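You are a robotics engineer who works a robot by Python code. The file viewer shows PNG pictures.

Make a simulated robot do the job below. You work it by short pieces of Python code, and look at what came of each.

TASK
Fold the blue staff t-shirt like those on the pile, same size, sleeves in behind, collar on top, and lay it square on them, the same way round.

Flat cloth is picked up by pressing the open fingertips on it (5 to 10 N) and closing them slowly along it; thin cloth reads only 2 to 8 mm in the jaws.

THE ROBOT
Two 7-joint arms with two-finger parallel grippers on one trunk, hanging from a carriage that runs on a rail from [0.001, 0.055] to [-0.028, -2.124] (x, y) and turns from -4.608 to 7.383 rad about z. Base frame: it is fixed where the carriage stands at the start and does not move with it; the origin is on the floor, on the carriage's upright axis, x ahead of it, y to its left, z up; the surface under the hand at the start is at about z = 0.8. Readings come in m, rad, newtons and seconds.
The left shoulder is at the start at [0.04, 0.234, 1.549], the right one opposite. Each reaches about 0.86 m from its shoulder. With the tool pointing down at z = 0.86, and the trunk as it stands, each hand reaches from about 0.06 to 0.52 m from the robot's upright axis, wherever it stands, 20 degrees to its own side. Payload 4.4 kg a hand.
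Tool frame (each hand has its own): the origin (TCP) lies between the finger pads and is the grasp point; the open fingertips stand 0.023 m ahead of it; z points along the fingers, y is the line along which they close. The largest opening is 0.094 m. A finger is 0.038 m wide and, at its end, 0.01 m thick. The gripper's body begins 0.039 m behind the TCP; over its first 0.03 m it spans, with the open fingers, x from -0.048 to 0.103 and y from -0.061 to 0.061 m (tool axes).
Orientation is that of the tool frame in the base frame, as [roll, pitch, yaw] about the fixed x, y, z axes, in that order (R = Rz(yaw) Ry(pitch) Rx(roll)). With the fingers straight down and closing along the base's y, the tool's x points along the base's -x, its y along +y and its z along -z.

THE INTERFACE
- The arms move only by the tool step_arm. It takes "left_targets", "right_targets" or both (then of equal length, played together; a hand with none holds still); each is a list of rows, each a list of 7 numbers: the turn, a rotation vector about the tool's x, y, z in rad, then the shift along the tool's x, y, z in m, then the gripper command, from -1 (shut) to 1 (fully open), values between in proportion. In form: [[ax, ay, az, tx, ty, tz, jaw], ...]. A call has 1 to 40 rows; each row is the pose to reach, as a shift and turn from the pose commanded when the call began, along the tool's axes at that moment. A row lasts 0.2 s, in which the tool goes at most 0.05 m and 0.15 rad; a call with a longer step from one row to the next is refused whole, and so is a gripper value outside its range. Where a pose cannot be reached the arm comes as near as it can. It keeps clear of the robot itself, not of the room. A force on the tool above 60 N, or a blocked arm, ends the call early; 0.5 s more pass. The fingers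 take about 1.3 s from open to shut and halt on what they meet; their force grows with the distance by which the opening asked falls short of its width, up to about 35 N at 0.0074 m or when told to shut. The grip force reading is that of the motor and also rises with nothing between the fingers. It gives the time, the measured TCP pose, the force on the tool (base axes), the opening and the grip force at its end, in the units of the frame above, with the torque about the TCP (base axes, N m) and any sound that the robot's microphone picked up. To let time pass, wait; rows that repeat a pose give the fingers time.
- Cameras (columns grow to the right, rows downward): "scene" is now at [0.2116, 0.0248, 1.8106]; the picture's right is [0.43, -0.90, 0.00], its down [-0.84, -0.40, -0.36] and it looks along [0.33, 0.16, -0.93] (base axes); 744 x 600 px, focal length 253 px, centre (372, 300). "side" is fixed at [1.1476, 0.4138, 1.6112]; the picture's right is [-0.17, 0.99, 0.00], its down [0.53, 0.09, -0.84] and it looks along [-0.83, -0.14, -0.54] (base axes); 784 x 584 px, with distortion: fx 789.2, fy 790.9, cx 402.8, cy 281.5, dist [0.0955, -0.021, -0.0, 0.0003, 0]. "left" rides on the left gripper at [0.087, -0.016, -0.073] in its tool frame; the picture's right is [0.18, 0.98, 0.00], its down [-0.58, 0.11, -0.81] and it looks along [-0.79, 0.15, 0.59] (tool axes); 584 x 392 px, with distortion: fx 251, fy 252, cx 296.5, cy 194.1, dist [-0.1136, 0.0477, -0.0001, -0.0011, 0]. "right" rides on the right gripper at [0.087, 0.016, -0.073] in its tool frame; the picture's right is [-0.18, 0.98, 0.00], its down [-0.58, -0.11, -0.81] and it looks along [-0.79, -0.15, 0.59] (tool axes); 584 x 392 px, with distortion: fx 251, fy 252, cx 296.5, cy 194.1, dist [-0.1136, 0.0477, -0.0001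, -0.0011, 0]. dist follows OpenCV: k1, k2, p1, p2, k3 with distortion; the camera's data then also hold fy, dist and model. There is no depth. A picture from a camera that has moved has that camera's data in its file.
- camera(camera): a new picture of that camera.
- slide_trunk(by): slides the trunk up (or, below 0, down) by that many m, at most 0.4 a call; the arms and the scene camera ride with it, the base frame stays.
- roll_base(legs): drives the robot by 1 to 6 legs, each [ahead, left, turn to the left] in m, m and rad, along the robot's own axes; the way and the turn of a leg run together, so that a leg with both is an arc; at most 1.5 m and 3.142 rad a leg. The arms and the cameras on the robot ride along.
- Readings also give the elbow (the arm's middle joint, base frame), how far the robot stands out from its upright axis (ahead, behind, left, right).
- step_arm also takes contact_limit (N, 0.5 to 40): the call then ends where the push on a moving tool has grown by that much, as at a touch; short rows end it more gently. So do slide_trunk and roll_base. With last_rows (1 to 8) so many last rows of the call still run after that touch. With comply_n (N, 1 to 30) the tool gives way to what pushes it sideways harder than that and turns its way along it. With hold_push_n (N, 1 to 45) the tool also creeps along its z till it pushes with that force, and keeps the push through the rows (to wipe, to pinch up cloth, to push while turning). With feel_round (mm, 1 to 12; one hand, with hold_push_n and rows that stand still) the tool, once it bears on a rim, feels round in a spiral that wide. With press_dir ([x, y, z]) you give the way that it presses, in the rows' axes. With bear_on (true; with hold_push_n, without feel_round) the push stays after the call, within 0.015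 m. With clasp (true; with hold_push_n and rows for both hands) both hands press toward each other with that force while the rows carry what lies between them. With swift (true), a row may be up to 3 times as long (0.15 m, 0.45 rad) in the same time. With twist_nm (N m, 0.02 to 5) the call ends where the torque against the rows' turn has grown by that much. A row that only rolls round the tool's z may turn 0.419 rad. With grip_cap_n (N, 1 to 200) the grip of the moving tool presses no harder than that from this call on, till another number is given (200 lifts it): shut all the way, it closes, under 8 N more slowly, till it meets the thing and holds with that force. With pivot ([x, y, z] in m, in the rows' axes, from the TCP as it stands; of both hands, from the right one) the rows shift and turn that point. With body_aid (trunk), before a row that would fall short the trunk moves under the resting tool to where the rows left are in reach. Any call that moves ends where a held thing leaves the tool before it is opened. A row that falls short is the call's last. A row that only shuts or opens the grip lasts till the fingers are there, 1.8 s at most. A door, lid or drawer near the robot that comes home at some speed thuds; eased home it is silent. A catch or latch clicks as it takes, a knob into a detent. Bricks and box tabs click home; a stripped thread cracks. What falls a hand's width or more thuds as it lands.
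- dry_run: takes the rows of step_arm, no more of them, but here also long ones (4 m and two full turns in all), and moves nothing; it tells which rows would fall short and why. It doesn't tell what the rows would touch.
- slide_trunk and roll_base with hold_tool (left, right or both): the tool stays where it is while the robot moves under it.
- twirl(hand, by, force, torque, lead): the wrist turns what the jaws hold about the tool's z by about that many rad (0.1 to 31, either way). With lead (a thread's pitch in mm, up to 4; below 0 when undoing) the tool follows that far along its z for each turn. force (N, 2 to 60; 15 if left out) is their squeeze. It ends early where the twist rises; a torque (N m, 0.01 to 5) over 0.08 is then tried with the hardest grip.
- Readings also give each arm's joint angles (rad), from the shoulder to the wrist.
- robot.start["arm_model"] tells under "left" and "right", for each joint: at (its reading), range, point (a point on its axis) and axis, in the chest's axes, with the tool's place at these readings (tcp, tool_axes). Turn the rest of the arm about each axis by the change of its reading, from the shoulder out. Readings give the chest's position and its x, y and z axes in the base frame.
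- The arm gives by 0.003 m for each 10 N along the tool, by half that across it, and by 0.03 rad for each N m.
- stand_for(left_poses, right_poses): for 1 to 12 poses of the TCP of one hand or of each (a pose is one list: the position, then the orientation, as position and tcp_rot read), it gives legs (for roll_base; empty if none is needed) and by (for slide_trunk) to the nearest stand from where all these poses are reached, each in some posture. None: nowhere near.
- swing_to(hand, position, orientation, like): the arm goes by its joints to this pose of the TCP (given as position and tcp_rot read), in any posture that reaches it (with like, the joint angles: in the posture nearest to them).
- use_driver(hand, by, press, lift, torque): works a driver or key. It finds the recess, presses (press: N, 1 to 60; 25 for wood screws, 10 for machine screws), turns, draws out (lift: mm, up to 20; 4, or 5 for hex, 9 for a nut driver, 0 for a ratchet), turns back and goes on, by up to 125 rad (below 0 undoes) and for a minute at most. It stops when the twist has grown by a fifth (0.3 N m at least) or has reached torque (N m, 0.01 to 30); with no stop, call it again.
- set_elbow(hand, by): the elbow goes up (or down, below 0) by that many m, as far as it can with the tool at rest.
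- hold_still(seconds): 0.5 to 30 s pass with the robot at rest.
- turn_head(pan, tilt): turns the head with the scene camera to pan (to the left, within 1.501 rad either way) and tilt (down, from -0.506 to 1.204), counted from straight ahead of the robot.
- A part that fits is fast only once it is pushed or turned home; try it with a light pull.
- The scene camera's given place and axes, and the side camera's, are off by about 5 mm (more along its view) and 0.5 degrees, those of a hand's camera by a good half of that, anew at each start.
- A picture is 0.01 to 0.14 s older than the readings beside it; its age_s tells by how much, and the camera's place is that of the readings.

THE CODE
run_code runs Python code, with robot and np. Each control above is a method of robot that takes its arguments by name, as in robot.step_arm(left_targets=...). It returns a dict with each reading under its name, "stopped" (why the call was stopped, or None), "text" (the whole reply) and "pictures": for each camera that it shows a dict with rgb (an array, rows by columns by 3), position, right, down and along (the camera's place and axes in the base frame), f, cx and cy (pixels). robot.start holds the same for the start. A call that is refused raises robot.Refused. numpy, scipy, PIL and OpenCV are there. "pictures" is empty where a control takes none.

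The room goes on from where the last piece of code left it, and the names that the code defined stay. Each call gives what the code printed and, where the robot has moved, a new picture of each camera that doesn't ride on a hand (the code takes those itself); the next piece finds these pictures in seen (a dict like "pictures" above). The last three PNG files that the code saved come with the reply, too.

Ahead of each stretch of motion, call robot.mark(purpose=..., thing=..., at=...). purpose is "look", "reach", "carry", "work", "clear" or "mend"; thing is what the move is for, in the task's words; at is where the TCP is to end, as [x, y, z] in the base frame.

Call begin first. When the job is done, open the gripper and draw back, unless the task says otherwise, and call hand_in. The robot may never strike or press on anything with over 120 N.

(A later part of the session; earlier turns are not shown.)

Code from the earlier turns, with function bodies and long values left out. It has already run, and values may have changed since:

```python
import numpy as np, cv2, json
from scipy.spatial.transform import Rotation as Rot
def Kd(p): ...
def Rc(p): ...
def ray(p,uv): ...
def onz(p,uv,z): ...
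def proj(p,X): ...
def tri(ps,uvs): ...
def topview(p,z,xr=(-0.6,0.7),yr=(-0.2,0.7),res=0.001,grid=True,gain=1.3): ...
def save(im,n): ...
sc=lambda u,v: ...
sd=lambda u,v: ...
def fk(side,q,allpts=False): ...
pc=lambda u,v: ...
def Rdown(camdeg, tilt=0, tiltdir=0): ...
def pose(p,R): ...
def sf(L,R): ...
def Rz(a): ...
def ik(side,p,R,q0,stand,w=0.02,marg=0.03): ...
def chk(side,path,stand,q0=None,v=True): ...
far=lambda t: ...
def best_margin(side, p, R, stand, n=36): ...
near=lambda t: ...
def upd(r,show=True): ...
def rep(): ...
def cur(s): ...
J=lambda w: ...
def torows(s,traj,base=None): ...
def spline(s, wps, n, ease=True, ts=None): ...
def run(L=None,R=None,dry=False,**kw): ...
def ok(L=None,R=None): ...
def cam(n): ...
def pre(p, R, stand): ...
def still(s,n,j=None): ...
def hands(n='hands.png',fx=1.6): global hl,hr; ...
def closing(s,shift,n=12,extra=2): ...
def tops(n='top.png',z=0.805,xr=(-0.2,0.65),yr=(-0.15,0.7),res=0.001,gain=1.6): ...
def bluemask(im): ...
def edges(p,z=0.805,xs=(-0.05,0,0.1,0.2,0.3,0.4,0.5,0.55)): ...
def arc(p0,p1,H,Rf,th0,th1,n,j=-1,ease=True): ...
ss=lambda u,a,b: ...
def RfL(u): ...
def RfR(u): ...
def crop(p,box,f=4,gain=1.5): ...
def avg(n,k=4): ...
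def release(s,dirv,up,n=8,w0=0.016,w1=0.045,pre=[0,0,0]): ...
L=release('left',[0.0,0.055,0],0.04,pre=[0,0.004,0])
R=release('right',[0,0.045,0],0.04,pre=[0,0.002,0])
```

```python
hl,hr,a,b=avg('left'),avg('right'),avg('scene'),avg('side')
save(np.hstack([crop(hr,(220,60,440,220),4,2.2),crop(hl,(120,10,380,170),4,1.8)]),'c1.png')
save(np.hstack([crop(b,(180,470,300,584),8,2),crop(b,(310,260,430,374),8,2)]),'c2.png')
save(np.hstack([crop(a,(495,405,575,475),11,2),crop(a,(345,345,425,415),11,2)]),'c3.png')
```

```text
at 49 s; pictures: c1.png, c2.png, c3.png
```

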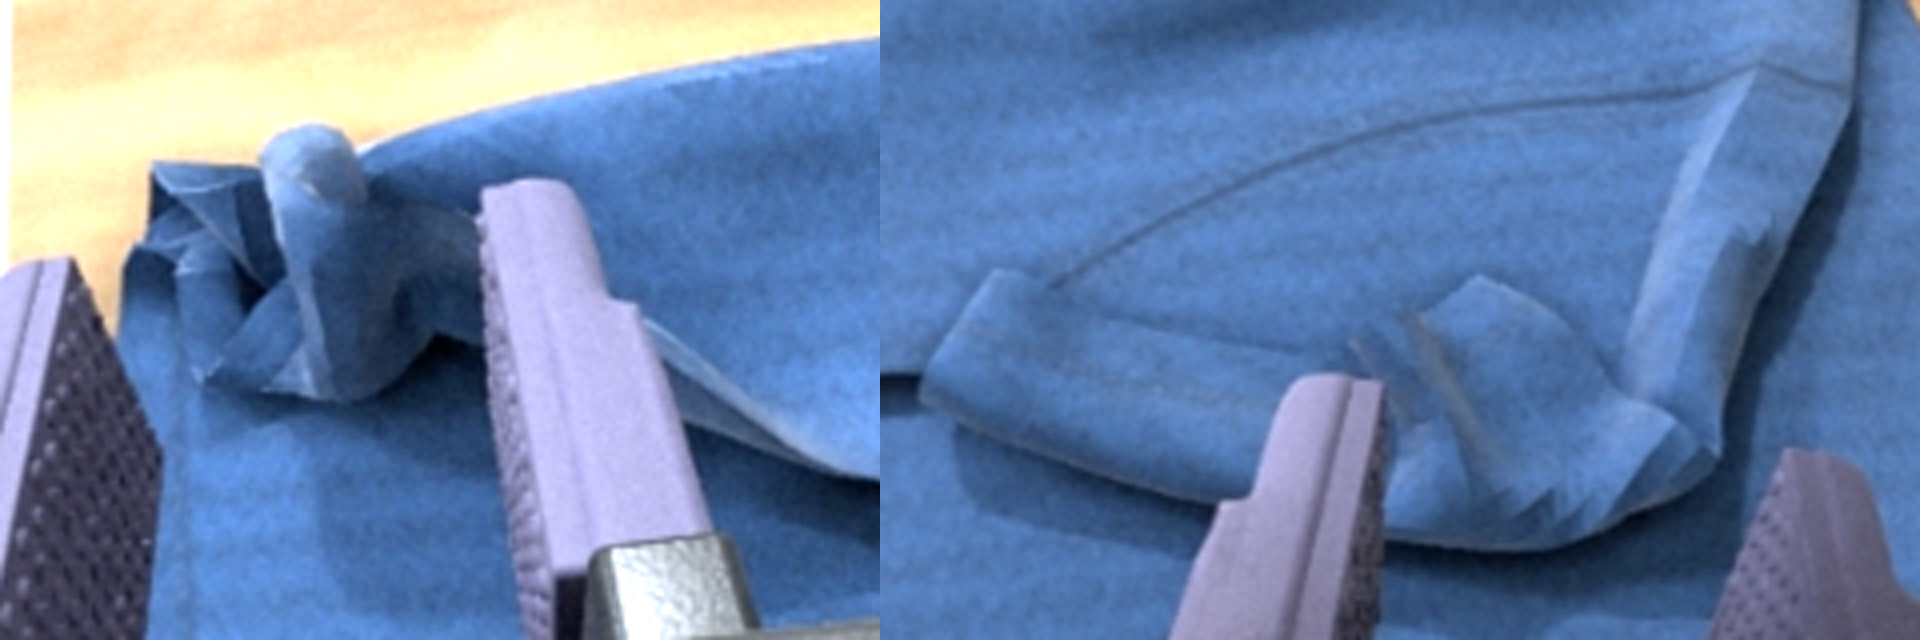

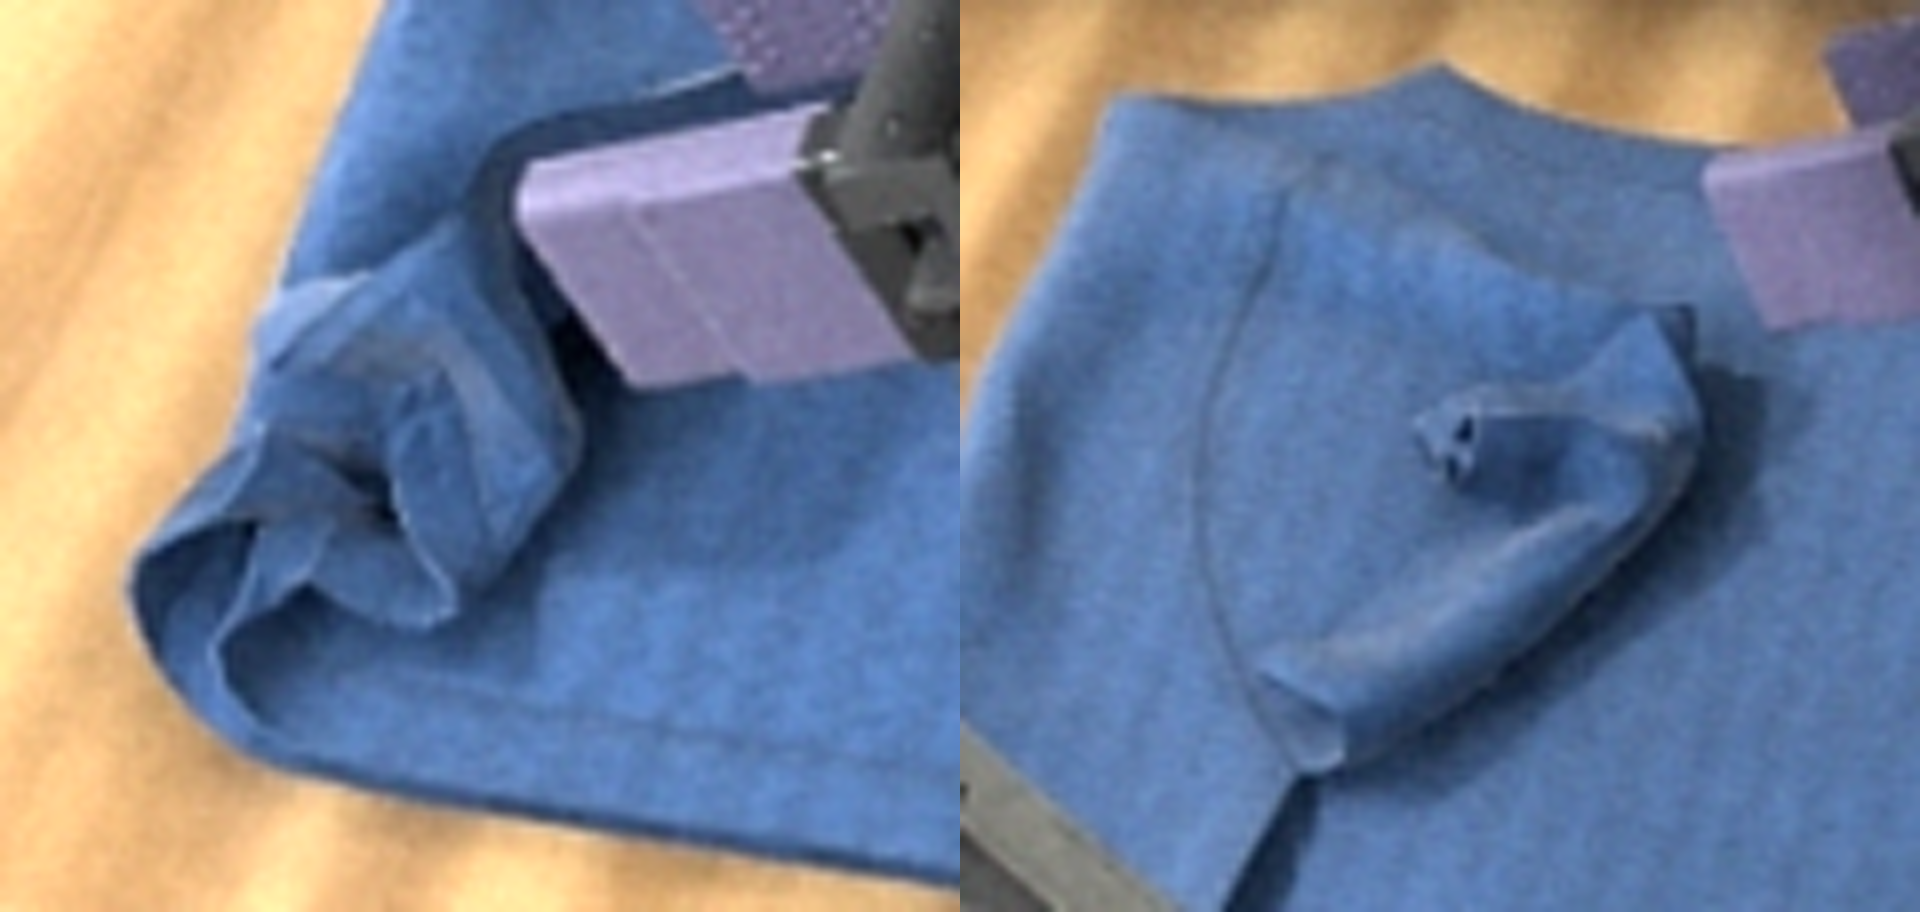

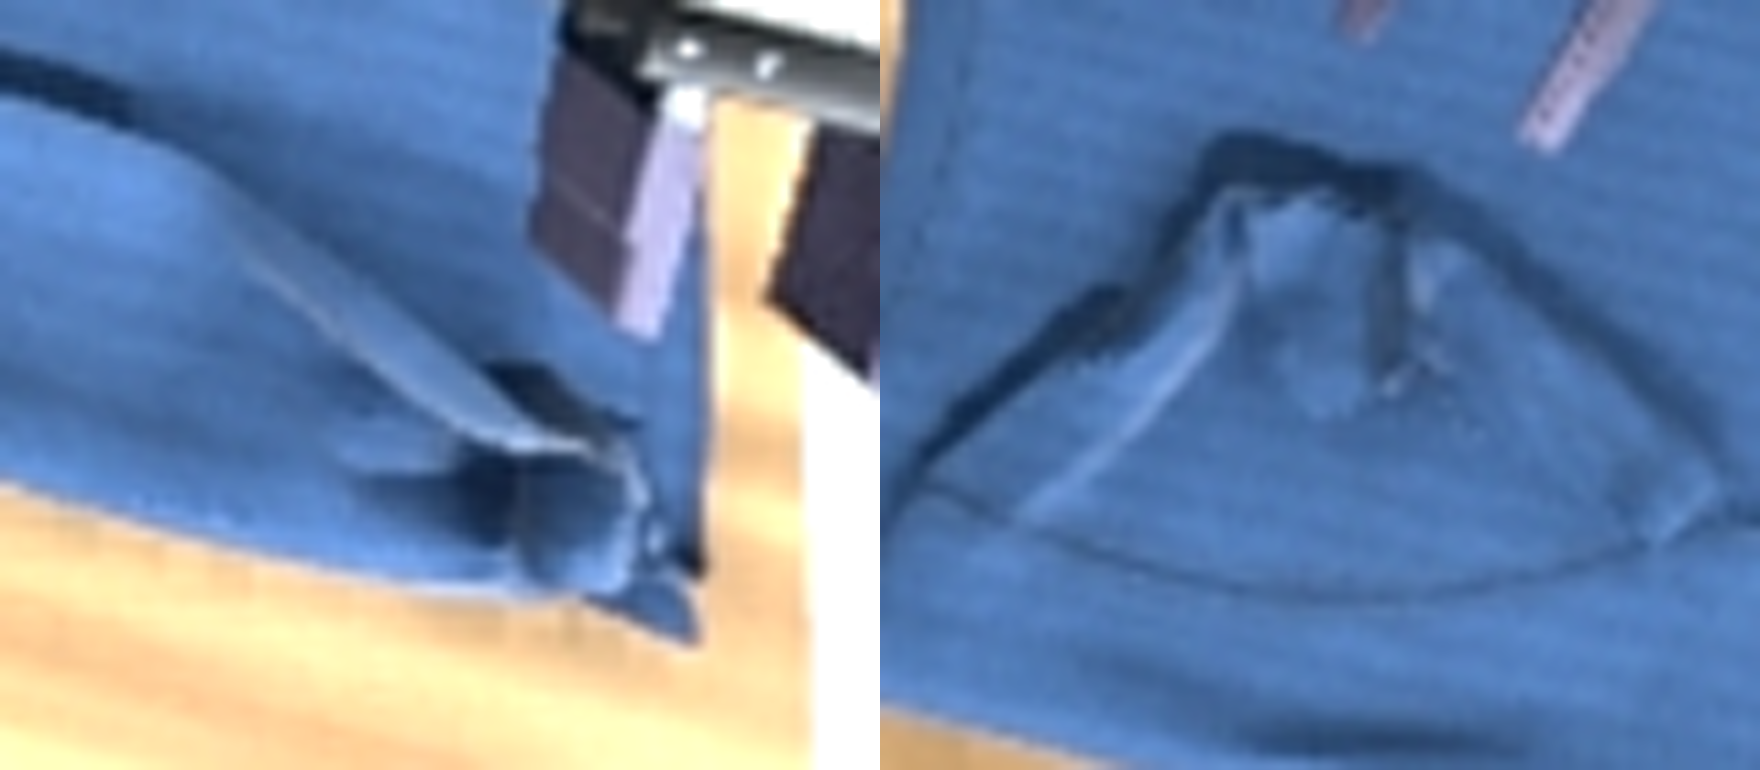

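```python
def uc(box,f,u,v,off=0): return ((u-off+.5)/f-.5+box[0],(v+.5)/f-.5+box[1])
HL=lambda u,v:uc((120,10),4,u,v,880); HR=lambda u,v:uc((220,60),4,u,v)
S1=lambda u,v:uc((180,470),8,u,v); S2=lambda u,v:uc((310,260),8,u,v,960)
C1=lambda u,v:uc((495,405),11,u,v); C2=lambda u,v:uc((345,345),11,u,v,880)
def T(n,ps,uv): X,e=tri(ps,uv); print(n,X.round(3),np.round(e,3))
T('sleeve tip',[hl,b,a],[HL(1480,277),S2(1415,425),C2(1325,415)])
T('cuff ridge end',[hl,b,a],[HL(1400,312),S2(1470,420),C2(1390,392)])
T('cuff bottom tip',[hl,b,a],[HL(1000,268),S2(1262,672),C2(1655,545)])
T('rim corner',[hl,b,a],[HL(1718,455),S2(1692,310),C2(1225,195)])
T('armpit',[hl,b,a],[HL(925,385),S2(1298,775),C2(1725,505)])
T('seam',[hl,b,a],[HL(1760,65),S2(1285,180),C2(1015,530)])
T('loop top',[hr,b,a],[HR(310,150),S1(300,300),C1(600,570)])
T('hem corner?',[hr,b],[HR(155,165),S1(262,425)])
T('hem kink',[hr,b],[HR(200,380),S1(450,610)])
T('fold end',[hr,b,a],[HR(135,245),S1(130,585),C1(697,645)])
T('side edge kink',[hr,b,a],[HR(820,465),S1(530,150),C1(185,155)])
```

```text
sleeve tip [0.051 0.158 0.822] [0.004 0.003 0.004]
cuff ridge end [0.068 0.17  0.835] [0.007 0.006 0.007]
cuff bottom tip [0.146 0.146 0.827] [0.005 0.003 0.005]
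rim corner [0.011 0.209 0.829] [0.005 0.005 0.004]
armpit [0.166 0.16  0.816] [0.005 0.001 0.005]
seam [-0.026  0.11   0.828] [0.005 0.004 0.003]
loop top [0.52  0.072 0.842] [0.003 0.002 0.002]
hem corner? [0.549 0.079 0.853] [0.001 0.001]
hem kink [0.552 0.107 0.82 ] [0. 0.]
fold end [0.56  0.063 0.818] [0.011 0.007 0.005]
side edge kink [0.441 0.121 0.808] [0.018 0.04  0.023]
at 49 s; pictures: none, as the robot has not moved
```

```python
L=spline('left',[([0.062,0.18,0.895],Rdown(-97,25,-97),J(0.02)),([0.057,0.126,0.862],Rdown(-90,0,-90),J(0.008))],16)
R=spline('right',[([0.54,0.115,0.915],Rdown(-45,30,-90),J(0.04)),([0.555,0.08,0.90],Rdown(0,0,-90),J(0.036))],16)
if ok(L,R):
    robot.mark(purpose='mend',thing='turned-back cuff and hem corner of the blue t-shirt',at=[0.057,0.126,0.862])
    run(L,R); hands()
    hr=avg('right'); b=avg('side')
    save(np.hstack([crop(hr,(180,0,420,220),4,1.8),crop(b,(170,474,290,584),8,2)]),'c1.png')
```

```text
dry: every row is in reach
Traceback (most recent call last):
  File "code23", line 6, in <module>
    run(L,R); hands()
    ~~~^^^^^
  File "code7", line 36, in run
    r=robot.step_arm(**a,**kw)
Refused: row 7 steps farther than a row can; nothing moved
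at 49 s; pictures: scene, side
```

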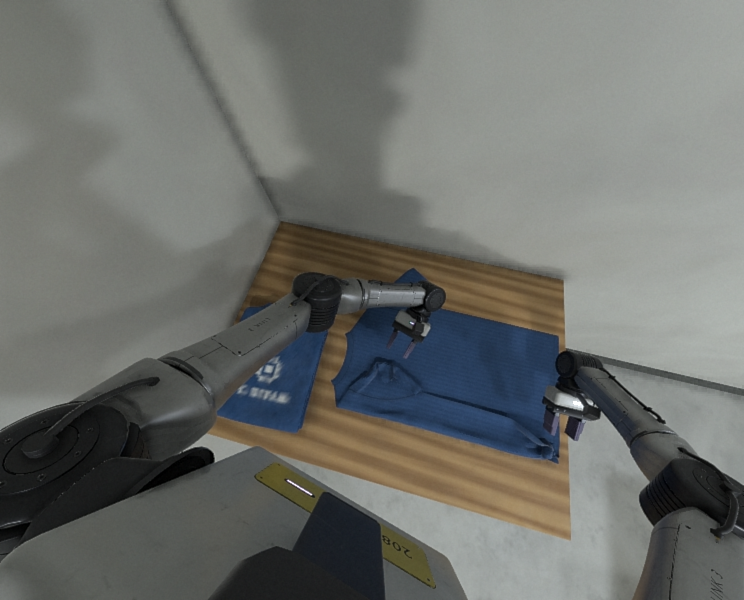

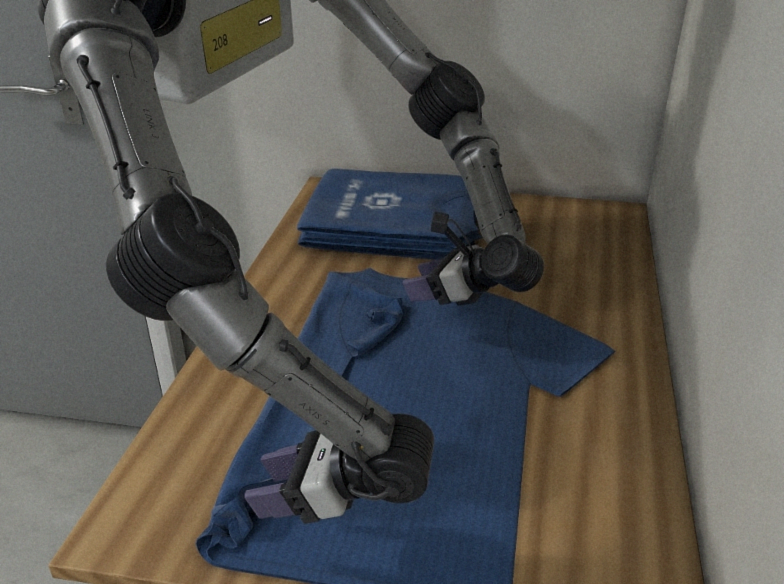

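```python
def fits(s,T):
    p,Rm=cur(s)
    for q,Q,_ in T:
        if np.linalg.norm(q-p)>0.048 or Rot.from_matrix(Rm.T@Q).magnitude()>0.145: return False
        p,Rm=q,Q
    return True
def plan(Lw=None,Rw=None,n=8,**kw):
    while n<=40:
        L=spline('left',Lw,n,**kw) if Lw else None; R=spline('right',Rw,n,**kw) if Rw else None
        if (L is None or fits('left',L)) and (R is None or fits('right',R)): return L,R
        n+=1
    raise Exception('too long')
L,R=plan([([0.062,0.18,0.895],Rdown(-97,25,-97),J(0.02)),([0.057,0.126,0.862],Rdown(-90,0,-90),J(0.008))],
 [([0.54,0.115,0.915],Rdown(-45,30,-90),J(0.04)),([0.555,0.08,0.90],Rdown(0,0,-90),J(0.036))],14)
if ok(L,R):
    run(L,R); hands()
    hr=avg('right'); b=avg('side')
    save(np.hstack([crop(hr,(180,0,420,220),4,1.8),crop(b,(170,474,290,584),8,2)]),'c1.png')
```

```text
dry: every row is in reach
stopped: None t 52.4 base [-0.001, -0.1075, 1.356] chest [-0.0016, -0.109, 1.37]
  left [0.0569, 0.1261, 0.8621] [-3.14, 0.0, -1.573] F [-1.4, 1.7, 0.1] open 0.0091 grip 0.0 q [0.775, 0.276, -1.852, 1.871, 0.677, -1.407, 2.002] elb [-0.24, 0.242, 1.101]
  right [0.5548, 0.0802, 0.9007] [3.138, 0.0, 0.005] F [-0.1, -0.1, -0.4] open 0.0372 grip 0.1 q [0.834, 1.403, -1.71, 1.798, 1.162, -0.778, -1.215] elb [0.606, -0.134, 1.304]
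at 52 s; pictures: scene, side, hands.png, c1.png
```

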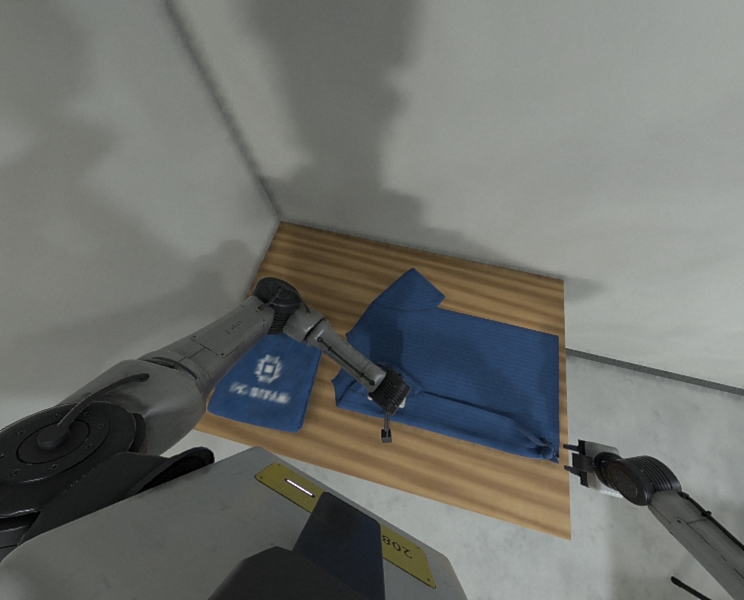

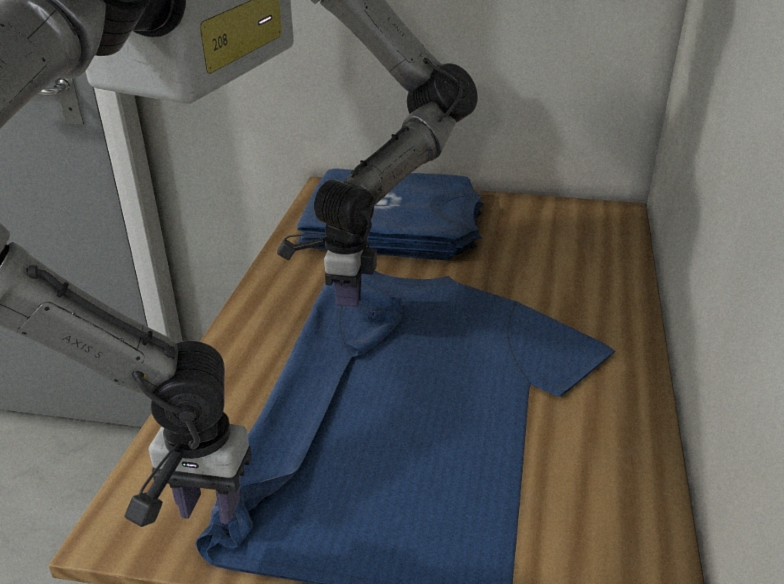

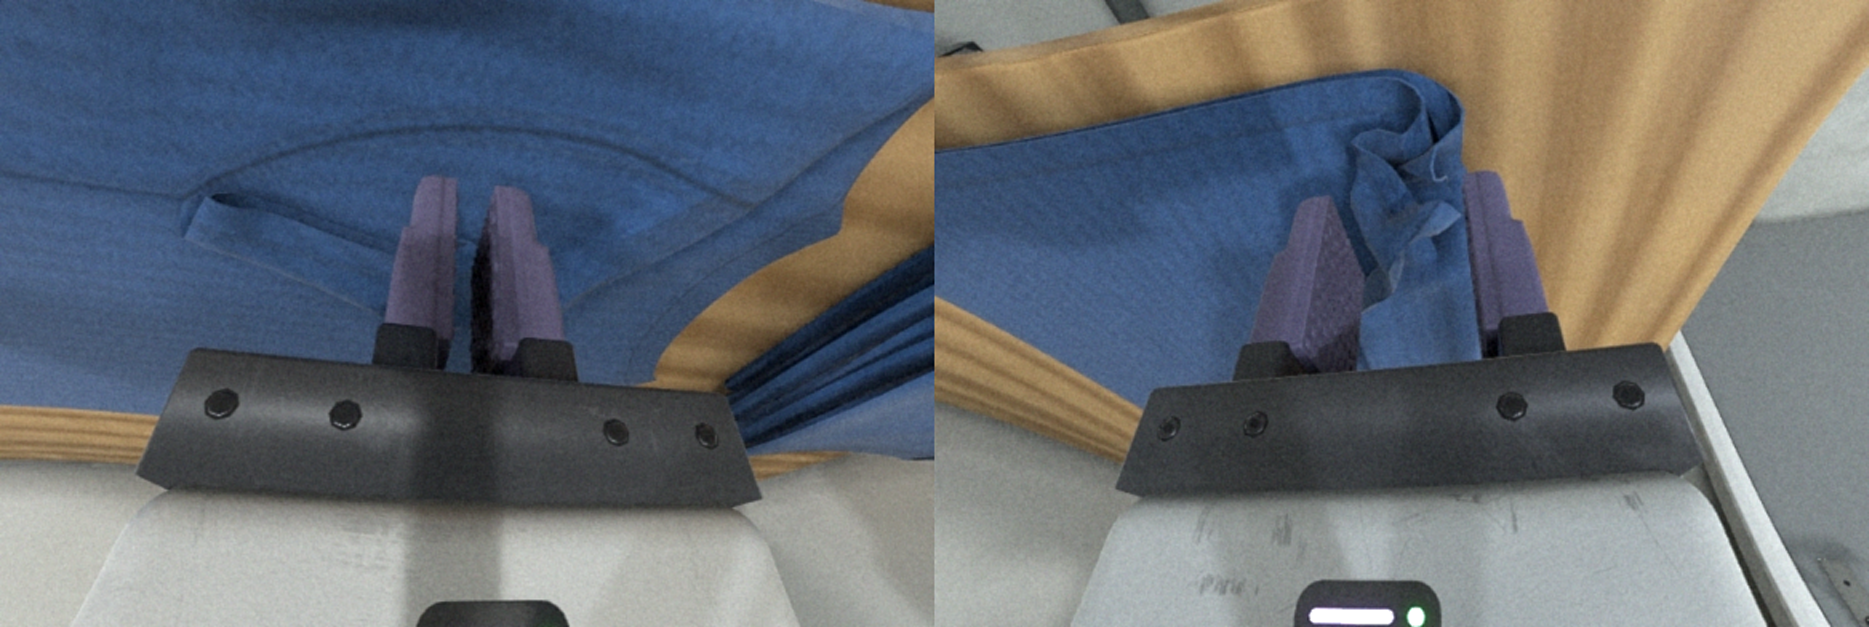

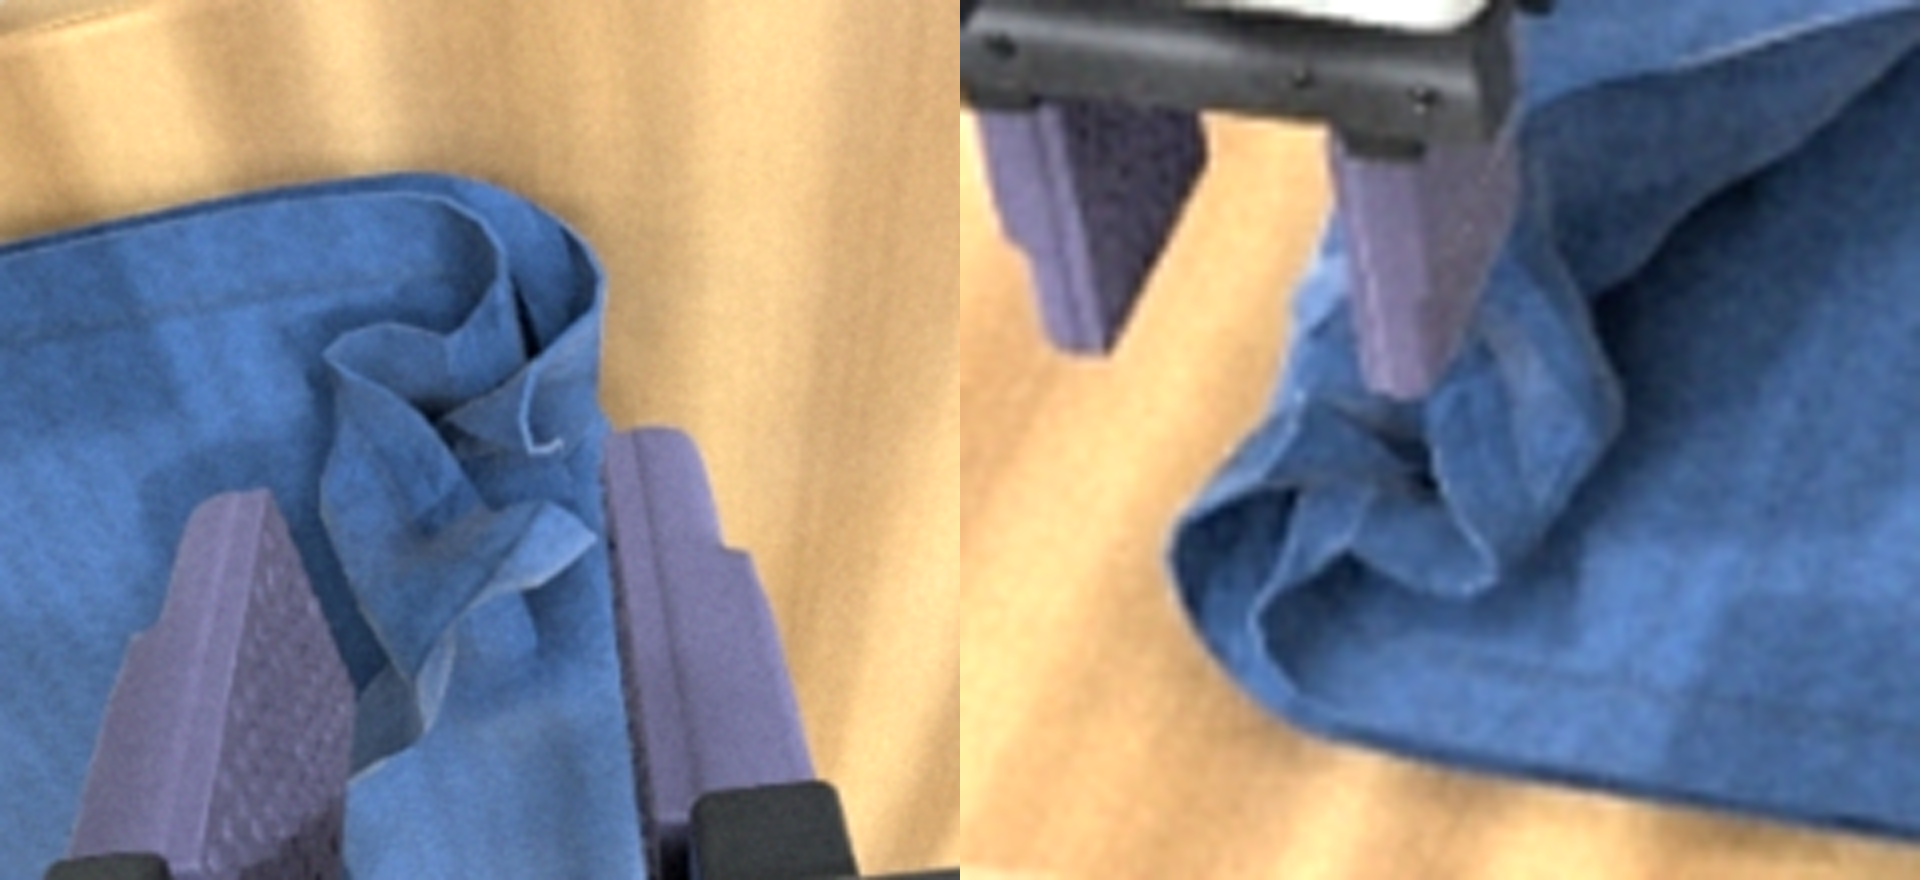

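```python
HR=lambda u,v:uc((180,0),4,u,v); S1=lambda u,v:uc((170,474),8,u,v,960)
T('corner',[hr,b],[HR(555,445),S1(1300,398)])
T('outer hem',[hr,b],[HR(603,280),S1(1172,535)])
T('ridge',[hr,b],[HR(595,540),S1(1297,290)])
T('inner kink',[hr,b],[HR(328,355),S1(1492,580)])
print(proj(hr,[[0.549,0.079,0.853]])*4-[720,0])
```

```text
corner [0.534 0.069 0.827] [0.003 0.003]
outer hem [0.564 0.06  0.83 ] [0.004 0.004]
ridge [0.517 0.063 0.832] [0.002 0.002]
inner kink [0.552 0.105 0.816] [0.002 0.002]
[[483.22978015 496.37208561]]
at 52 s; pictures: none, as the robot has not moved
```

```python
def camat(p,side,pos,rot):
    p0,R0=cur(side); R1=Rot.from_euler('xyz',rot).as_matrix(); M=R1@R0.T
    q=dict(p); q['position']=np.array(pos)+M@(np.array(p['position'])-p0)
    for k in('right','down','along'): q[k]=M@np.array(p[k])
    return q
hold=camat(hr,'right',[0.5215,0.1513,0.8969],[3.133,-1.147,-1.567])
a=avg('scene')
for n,uv in[('corner',HR(555,445)),('corner2',HR(530,445)),('hem mid',HR(530,372)),('outer hem',HR(603,280)),('ridge',HR(595,540)),('kink',HR(328,355))]:
    for z in(0.82,0.83,0.84,0.85):
        X=onz(hr,[uv],z)[0]
        print(n,X.round(3),'old crop',((proj(hold,X)[0]-[220,60])*4).round(0),'side',((proj(b,X)[0]-[170,474])*8+[960,0]).round(0),'scene',((proj(a,X)[0]-[510,415])*14).round(0))
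save(crop(a,(510,415,580,475),14,2),'c3.png')
```

```text
corner [0.533 0.068 0.82 ] old crop [284. 201.] side [1295.  440.] scene [545. 586.]
corner [0.54  0.068 0.83 ] old crop [240. 180.] side [1268.  433.] scene [616. 608.]
corner [0.547 0.068 0.84 ] old crop [192. 157.] side [1240.  426.] scene [690. 631.]
corner [0.554 0.068 0.85 ] old crop [140. 133.] side [1211.  418.] scene [765. 654.]
corner2 [0.534 0.073 0.82 ] old crop [282. 220.] side [1320.  448.] scene [549. 562.]
corner2 [0.541 0.072 0.83 ] old crop [237. 198.] side [1292.  440.] scene [620. 585.]
corner2 [0.548 0.072 0.84 ] old crop [189. 175.] side [1262.  433.] scene [693. 609.]
corner2 [0.555 0.071 0.85 ] old crop [137. 150.] side [1232.  425.] scene [768. 634.]
hem mid [0.548 0.071 0.82 ] old crop [214. 223.] side [1272.  523.] scene [624. 592.]
hem mid [0.554 0.071 0.83 ] old crop [172. 201.] side [1246.  511.] scene [691. 614.]
hem mid [0.56 0.07 0.84] old crop [127. 179.] side [1219.  499.] scene [760. 636.]
hem mid [0.566 0.07  0.85 ] old crop [ 77. 154.] side [1192.  487.] scene [831. 659.]
outer hem [0.562 0.058 0.82 ] old crop [148. 178.] side [1151.  588.] scene [699. 688.]
outer hem [0.567 0.058 0.83 ] old crop [109. 159.] side [1131.  573.] scene [763. 705.]
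outer hem [0.572 0.059 0.84 ] old crop [ 67. 138.] side [1111.  557.] scene [828. 722.]
outer hem [0.578 0.059 0.85 ] old crop [ 21. 116.] side [1090.  540.] scene [896. 740.]
ridge [0.51  0.063 0.82 ] old crop [391. 161.] side [1319.  317.] scene [425. 585.]
ridge [0.518 0.063 0.83 ] old crop [344. 141.] side [1291.  317.] scene [503. 607.]
ridge [0.527 0.064 0.84 ] old crop [293. 119.] side [1262.  316.] scene [582. 629.]
ridge [0.536 0.064 0.85 ] old crop [236.  96.] side [1233.  316.] scene [664. 653.]
kink [0.557 0.103 0.82 ] old crop [179. 373.] side [1455.  602.] scene [668. 423.]
kink [0.563 0.101 0.83 ] old crop [136. 347.] side [1418.  585.] scene [732. 453.]
kink [0.568 0.098 0.84 ] old crop [ 90. 318.] side [1381.  568.] scene [797. 484.]
kink [0.574 0.096 0.85 ] old crop [ 41. 288.] side [1342.  551.] scene [865. 516.]
at 52 s; pictures: c3.png
```

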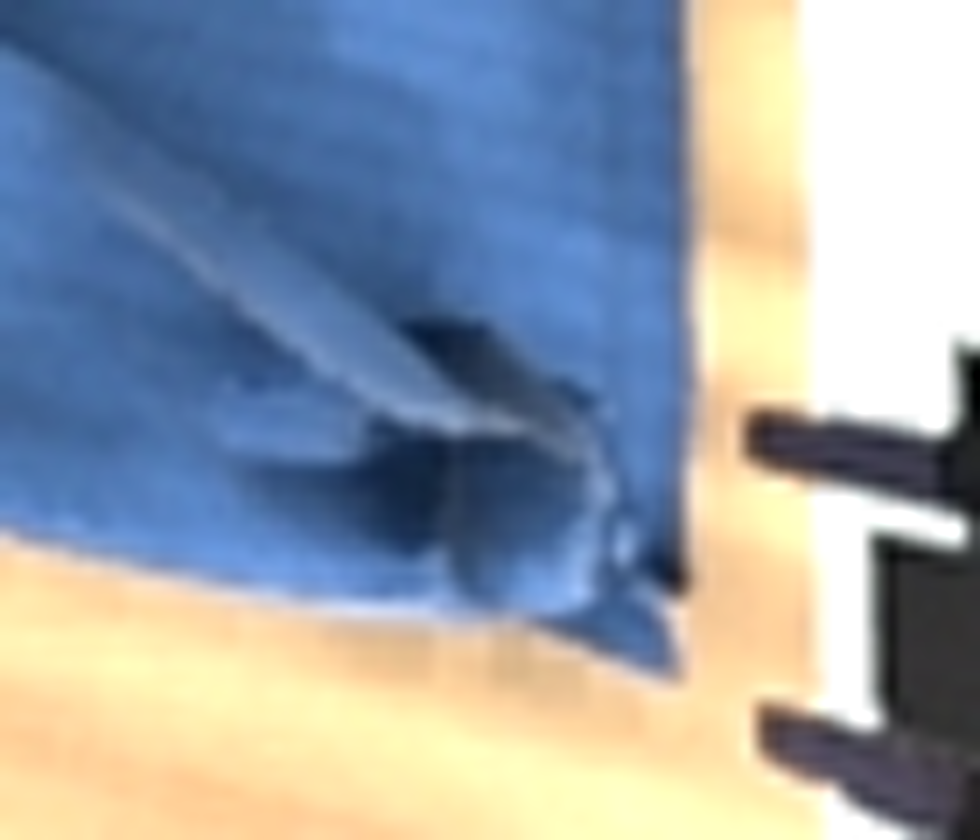

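```python
L,R=plan([([0.057,0.127,0.838],Rdown(-90),J(0.008))],[([0.528,0.066,0.875],Rdown(0),J(0.04)),([0.522,0.064,0.847],Rdown(0),J(0.04))],7)
pl=np.array([0.057,0.127,0.838]); pr=np.array([0.522,0.064,0.847]); n=14
for i in range(1,n+1):
    u=i/n
    L.append((pl+np.array([-0.002,0.175,0])*u,Rdown(-90,12*u,-90),J(0.008)))
    v=min(1,i/10); R.append((pr+np.array([0,0.018,0])*v,Rdown(0),J(0.04*(1-v))))
if ok(L,R):
    run(L,R); hands(); a,b=tops(yr=(-0.2,0.65))
    hr=avg('right'); b=avg('side')
    save(np.hstack([crop(hr,(180,0,420,220),4,1.8),crop(b,(170,474,290,584),8,2)]),'c1.png')
```

```text
dry: every row is in reach
stopped: None t 57.5 base [-0.001, -0.1075, 1.356] chest [-0.0017, -0.1091, 1.37]
  left [0.055, 0.3016, 0.8373] [3.14, -0.213, -1.565] F [-0.7, -0.4, -0.8] open 0.0073 grip 0.1 q [0.908, 0.281, -1.7, 1.353, 1.197, -1.201, 1.377] elb [-0.232, 0.277, 1.14]
  right [0.5221, 0.0823, 0.8465] [3.14, 0.0, -0.004] F [0.9, -0.5, 0.2] open 0.0018 grip 18.6 q [0.799, 1.272, -1.791, 1.728, 1.038, -0.702, -1.049] elb [0.597, -0.102, 1.268]
at 58 s; pictures: scene, side, hands.png, top.png, c1.png
```

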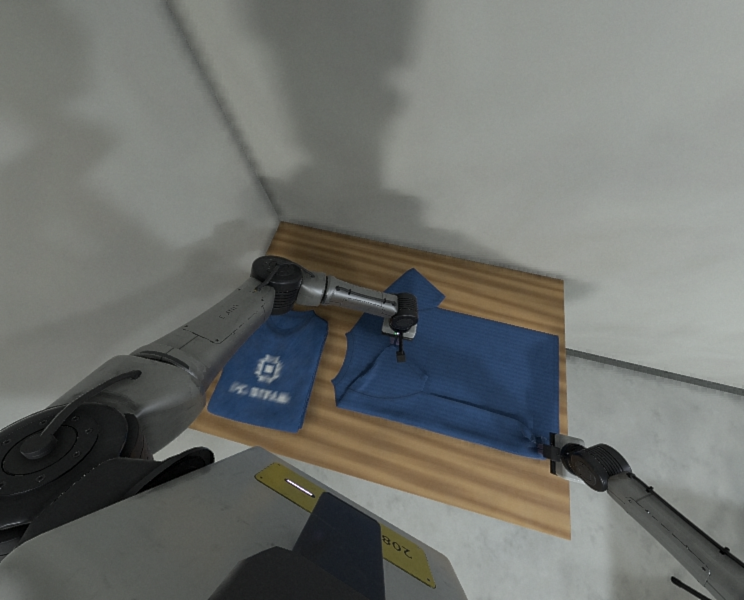

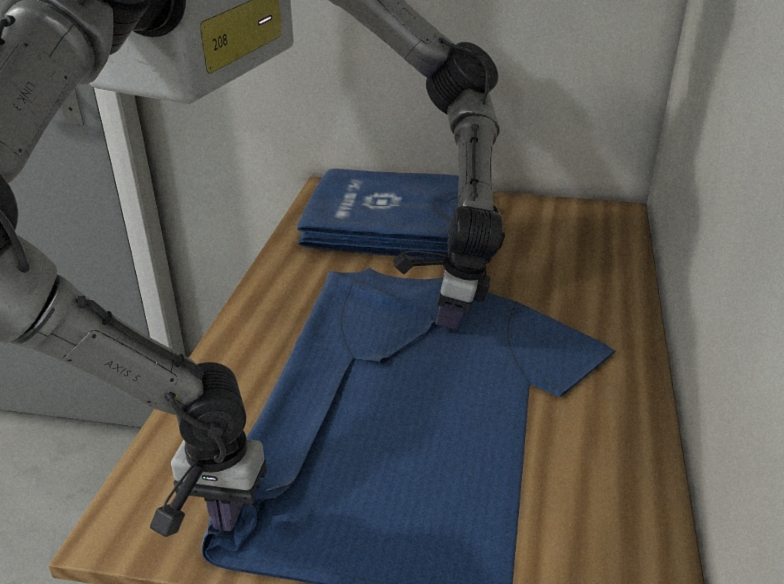

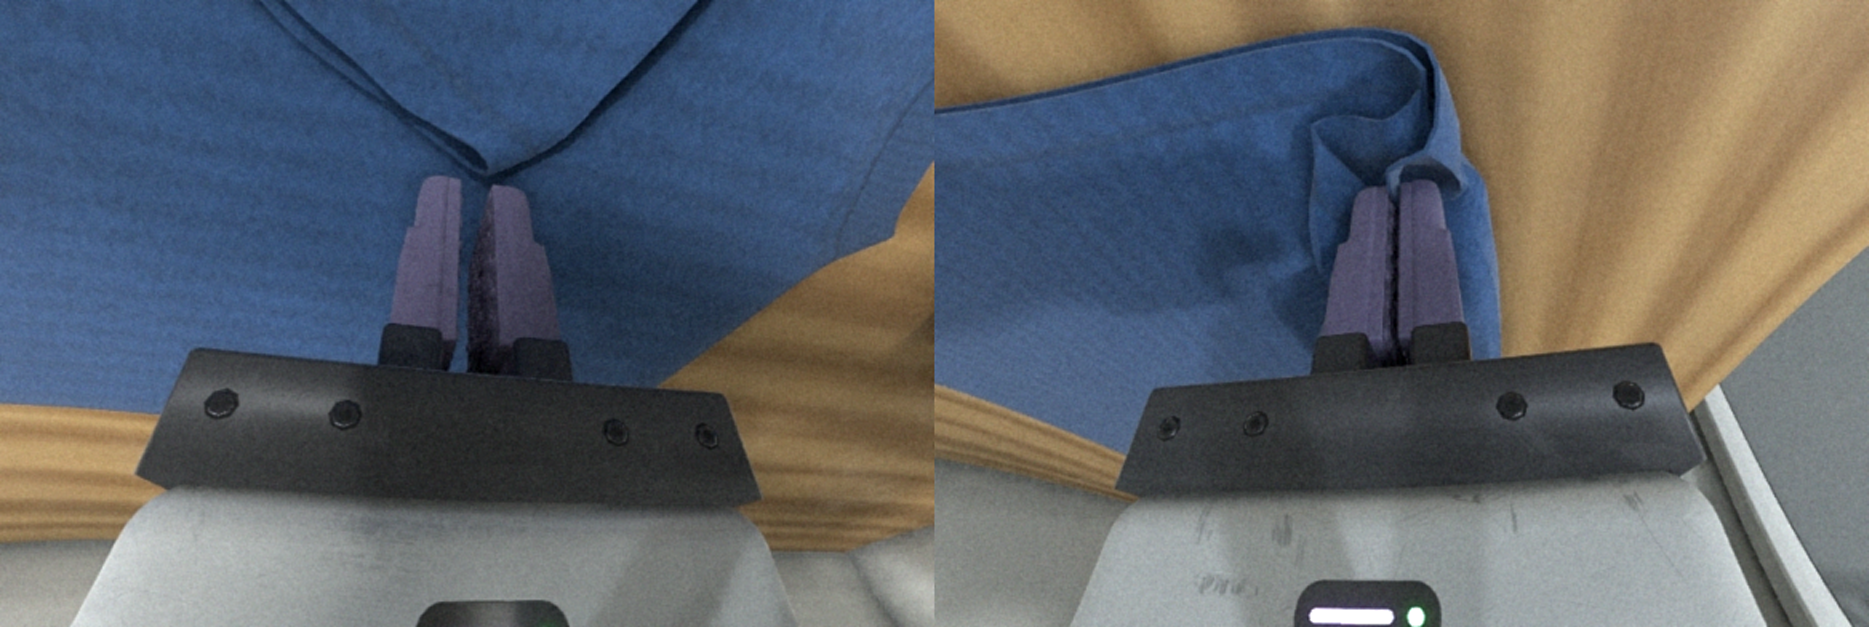

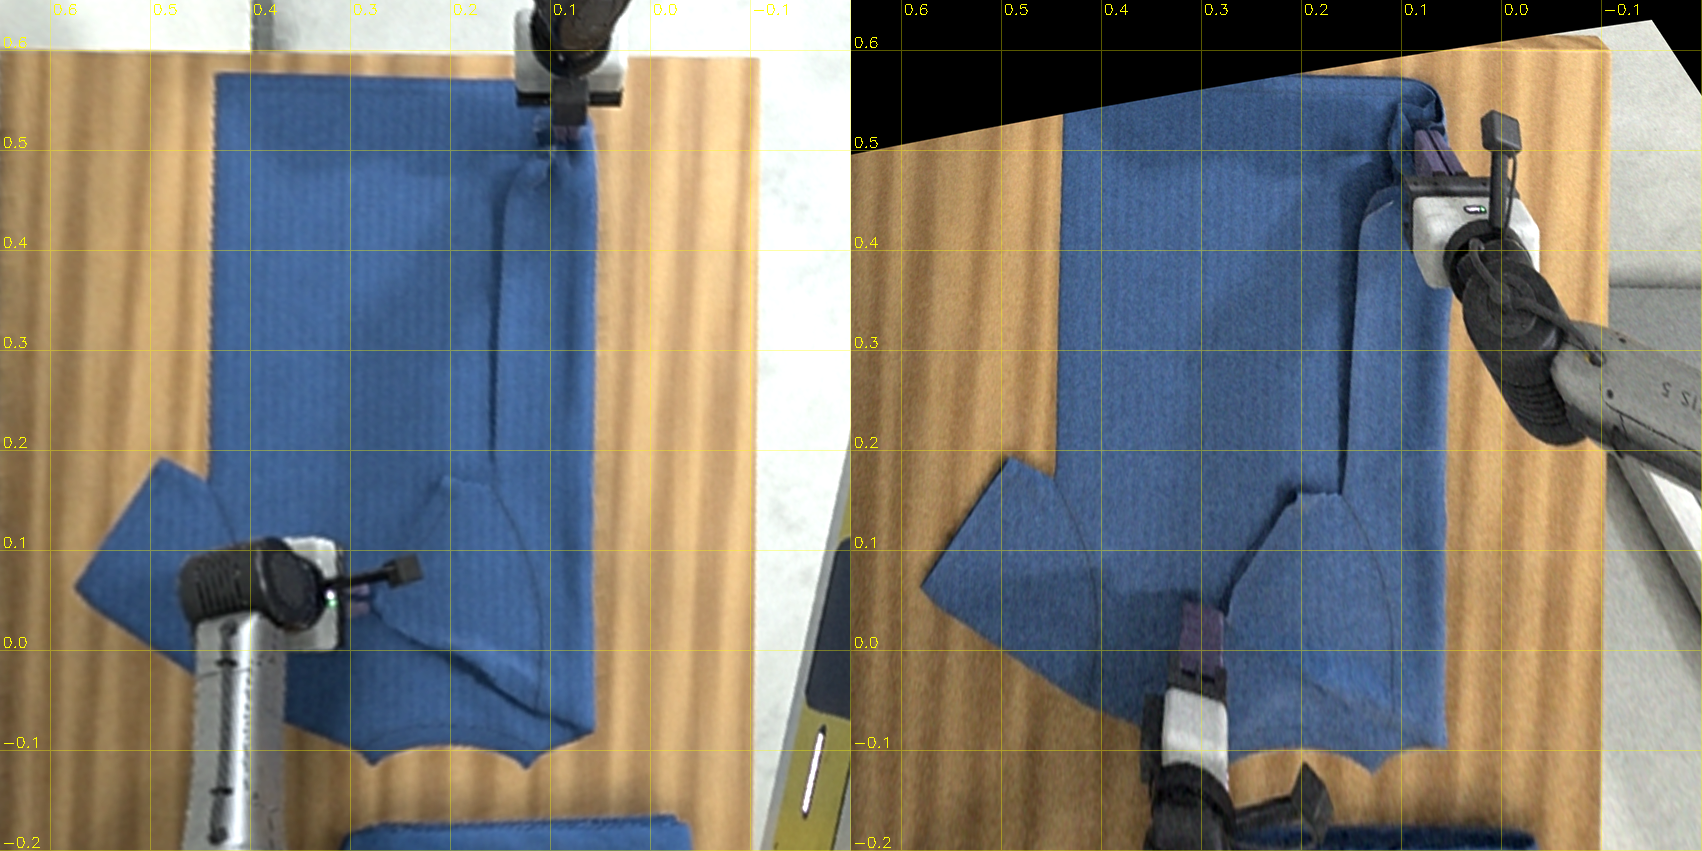

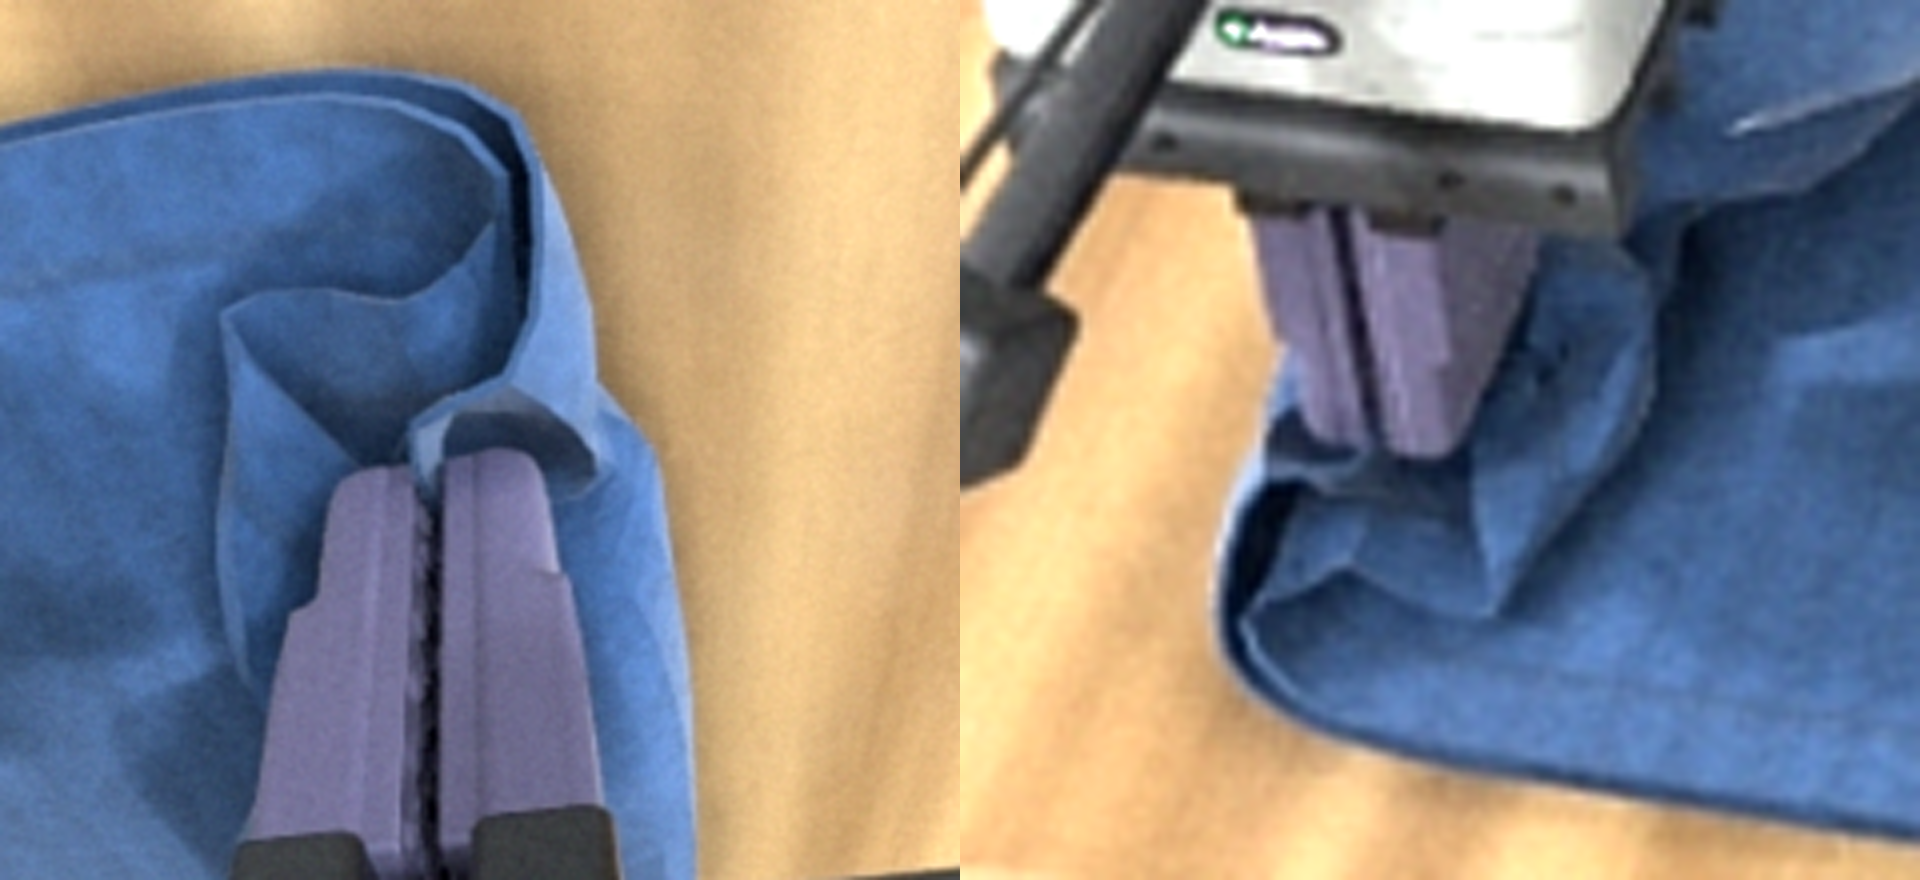

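```python
L,R=plan([([0.058,0.33,0.875],Rdown(-125),J(0.025)),([0.062,0.36,0.89],Rdown(-160),J(0.045))],
 [([0.54,0.11,0.856],Rdown(-8,20,-100),-1),([0.556,0.142,0.843],Rdown(-15,42,-105),-1)],12)
if ok(L,R):
    run(L,R); a,b=tops(yr=(-0.2,0.65)); edges(a,xs=(0.2,0.3,0.4,0.5,0.55))
    hr=avg('right'); b=avg('side')
    save(np.hstack([crop(hr,(180,0,460,220),4,1.8),crop(b,(190,474,310,584),8,2)]),'c1.png')
```

```text
dry: every row is in reach
stopped: None t 60.7 base [-0.001, -0.1075, 1.356] chest [-0.0017, -0.109, 1.3701]
  left [0.061, 0.3607, 0.8904] [3.14, 0.007, -2.791] F [-0.8, 1.2, -1.7] open 0.046 grip 0.1 q [1.127, 0.286, -1.866, 1.433, 1.161, -1.119, 0.304] elb [-0.227, 0.317, 1.204]
  right [0.5554, 0.1426, 0.8431] [2.41, -0.002, -0.264] F [-1.8, 1.2, -1.8] open 0.0018 grip 18.4 q [0.916, 0.857, -1.78, 0.97, 1.73, -1.471, -1.436] elb [0.537, 0.028, 1.202]
  x 0.2 y 0.061..0.437  w 0.376 mid 0.249
  x 0.3 y 0.066..0.436  w 0.370 mid 0.251
  x 0.4 y 0.076..0.435  w 0.359 mid 0.255
  x 0.5 y 0.087..0.432  w 0.345 mid 0.259
  x 0.55 y 0.092..0.431  w 0.339 mid 0.261
at 61 s; pictures: scene, side, top.png
```

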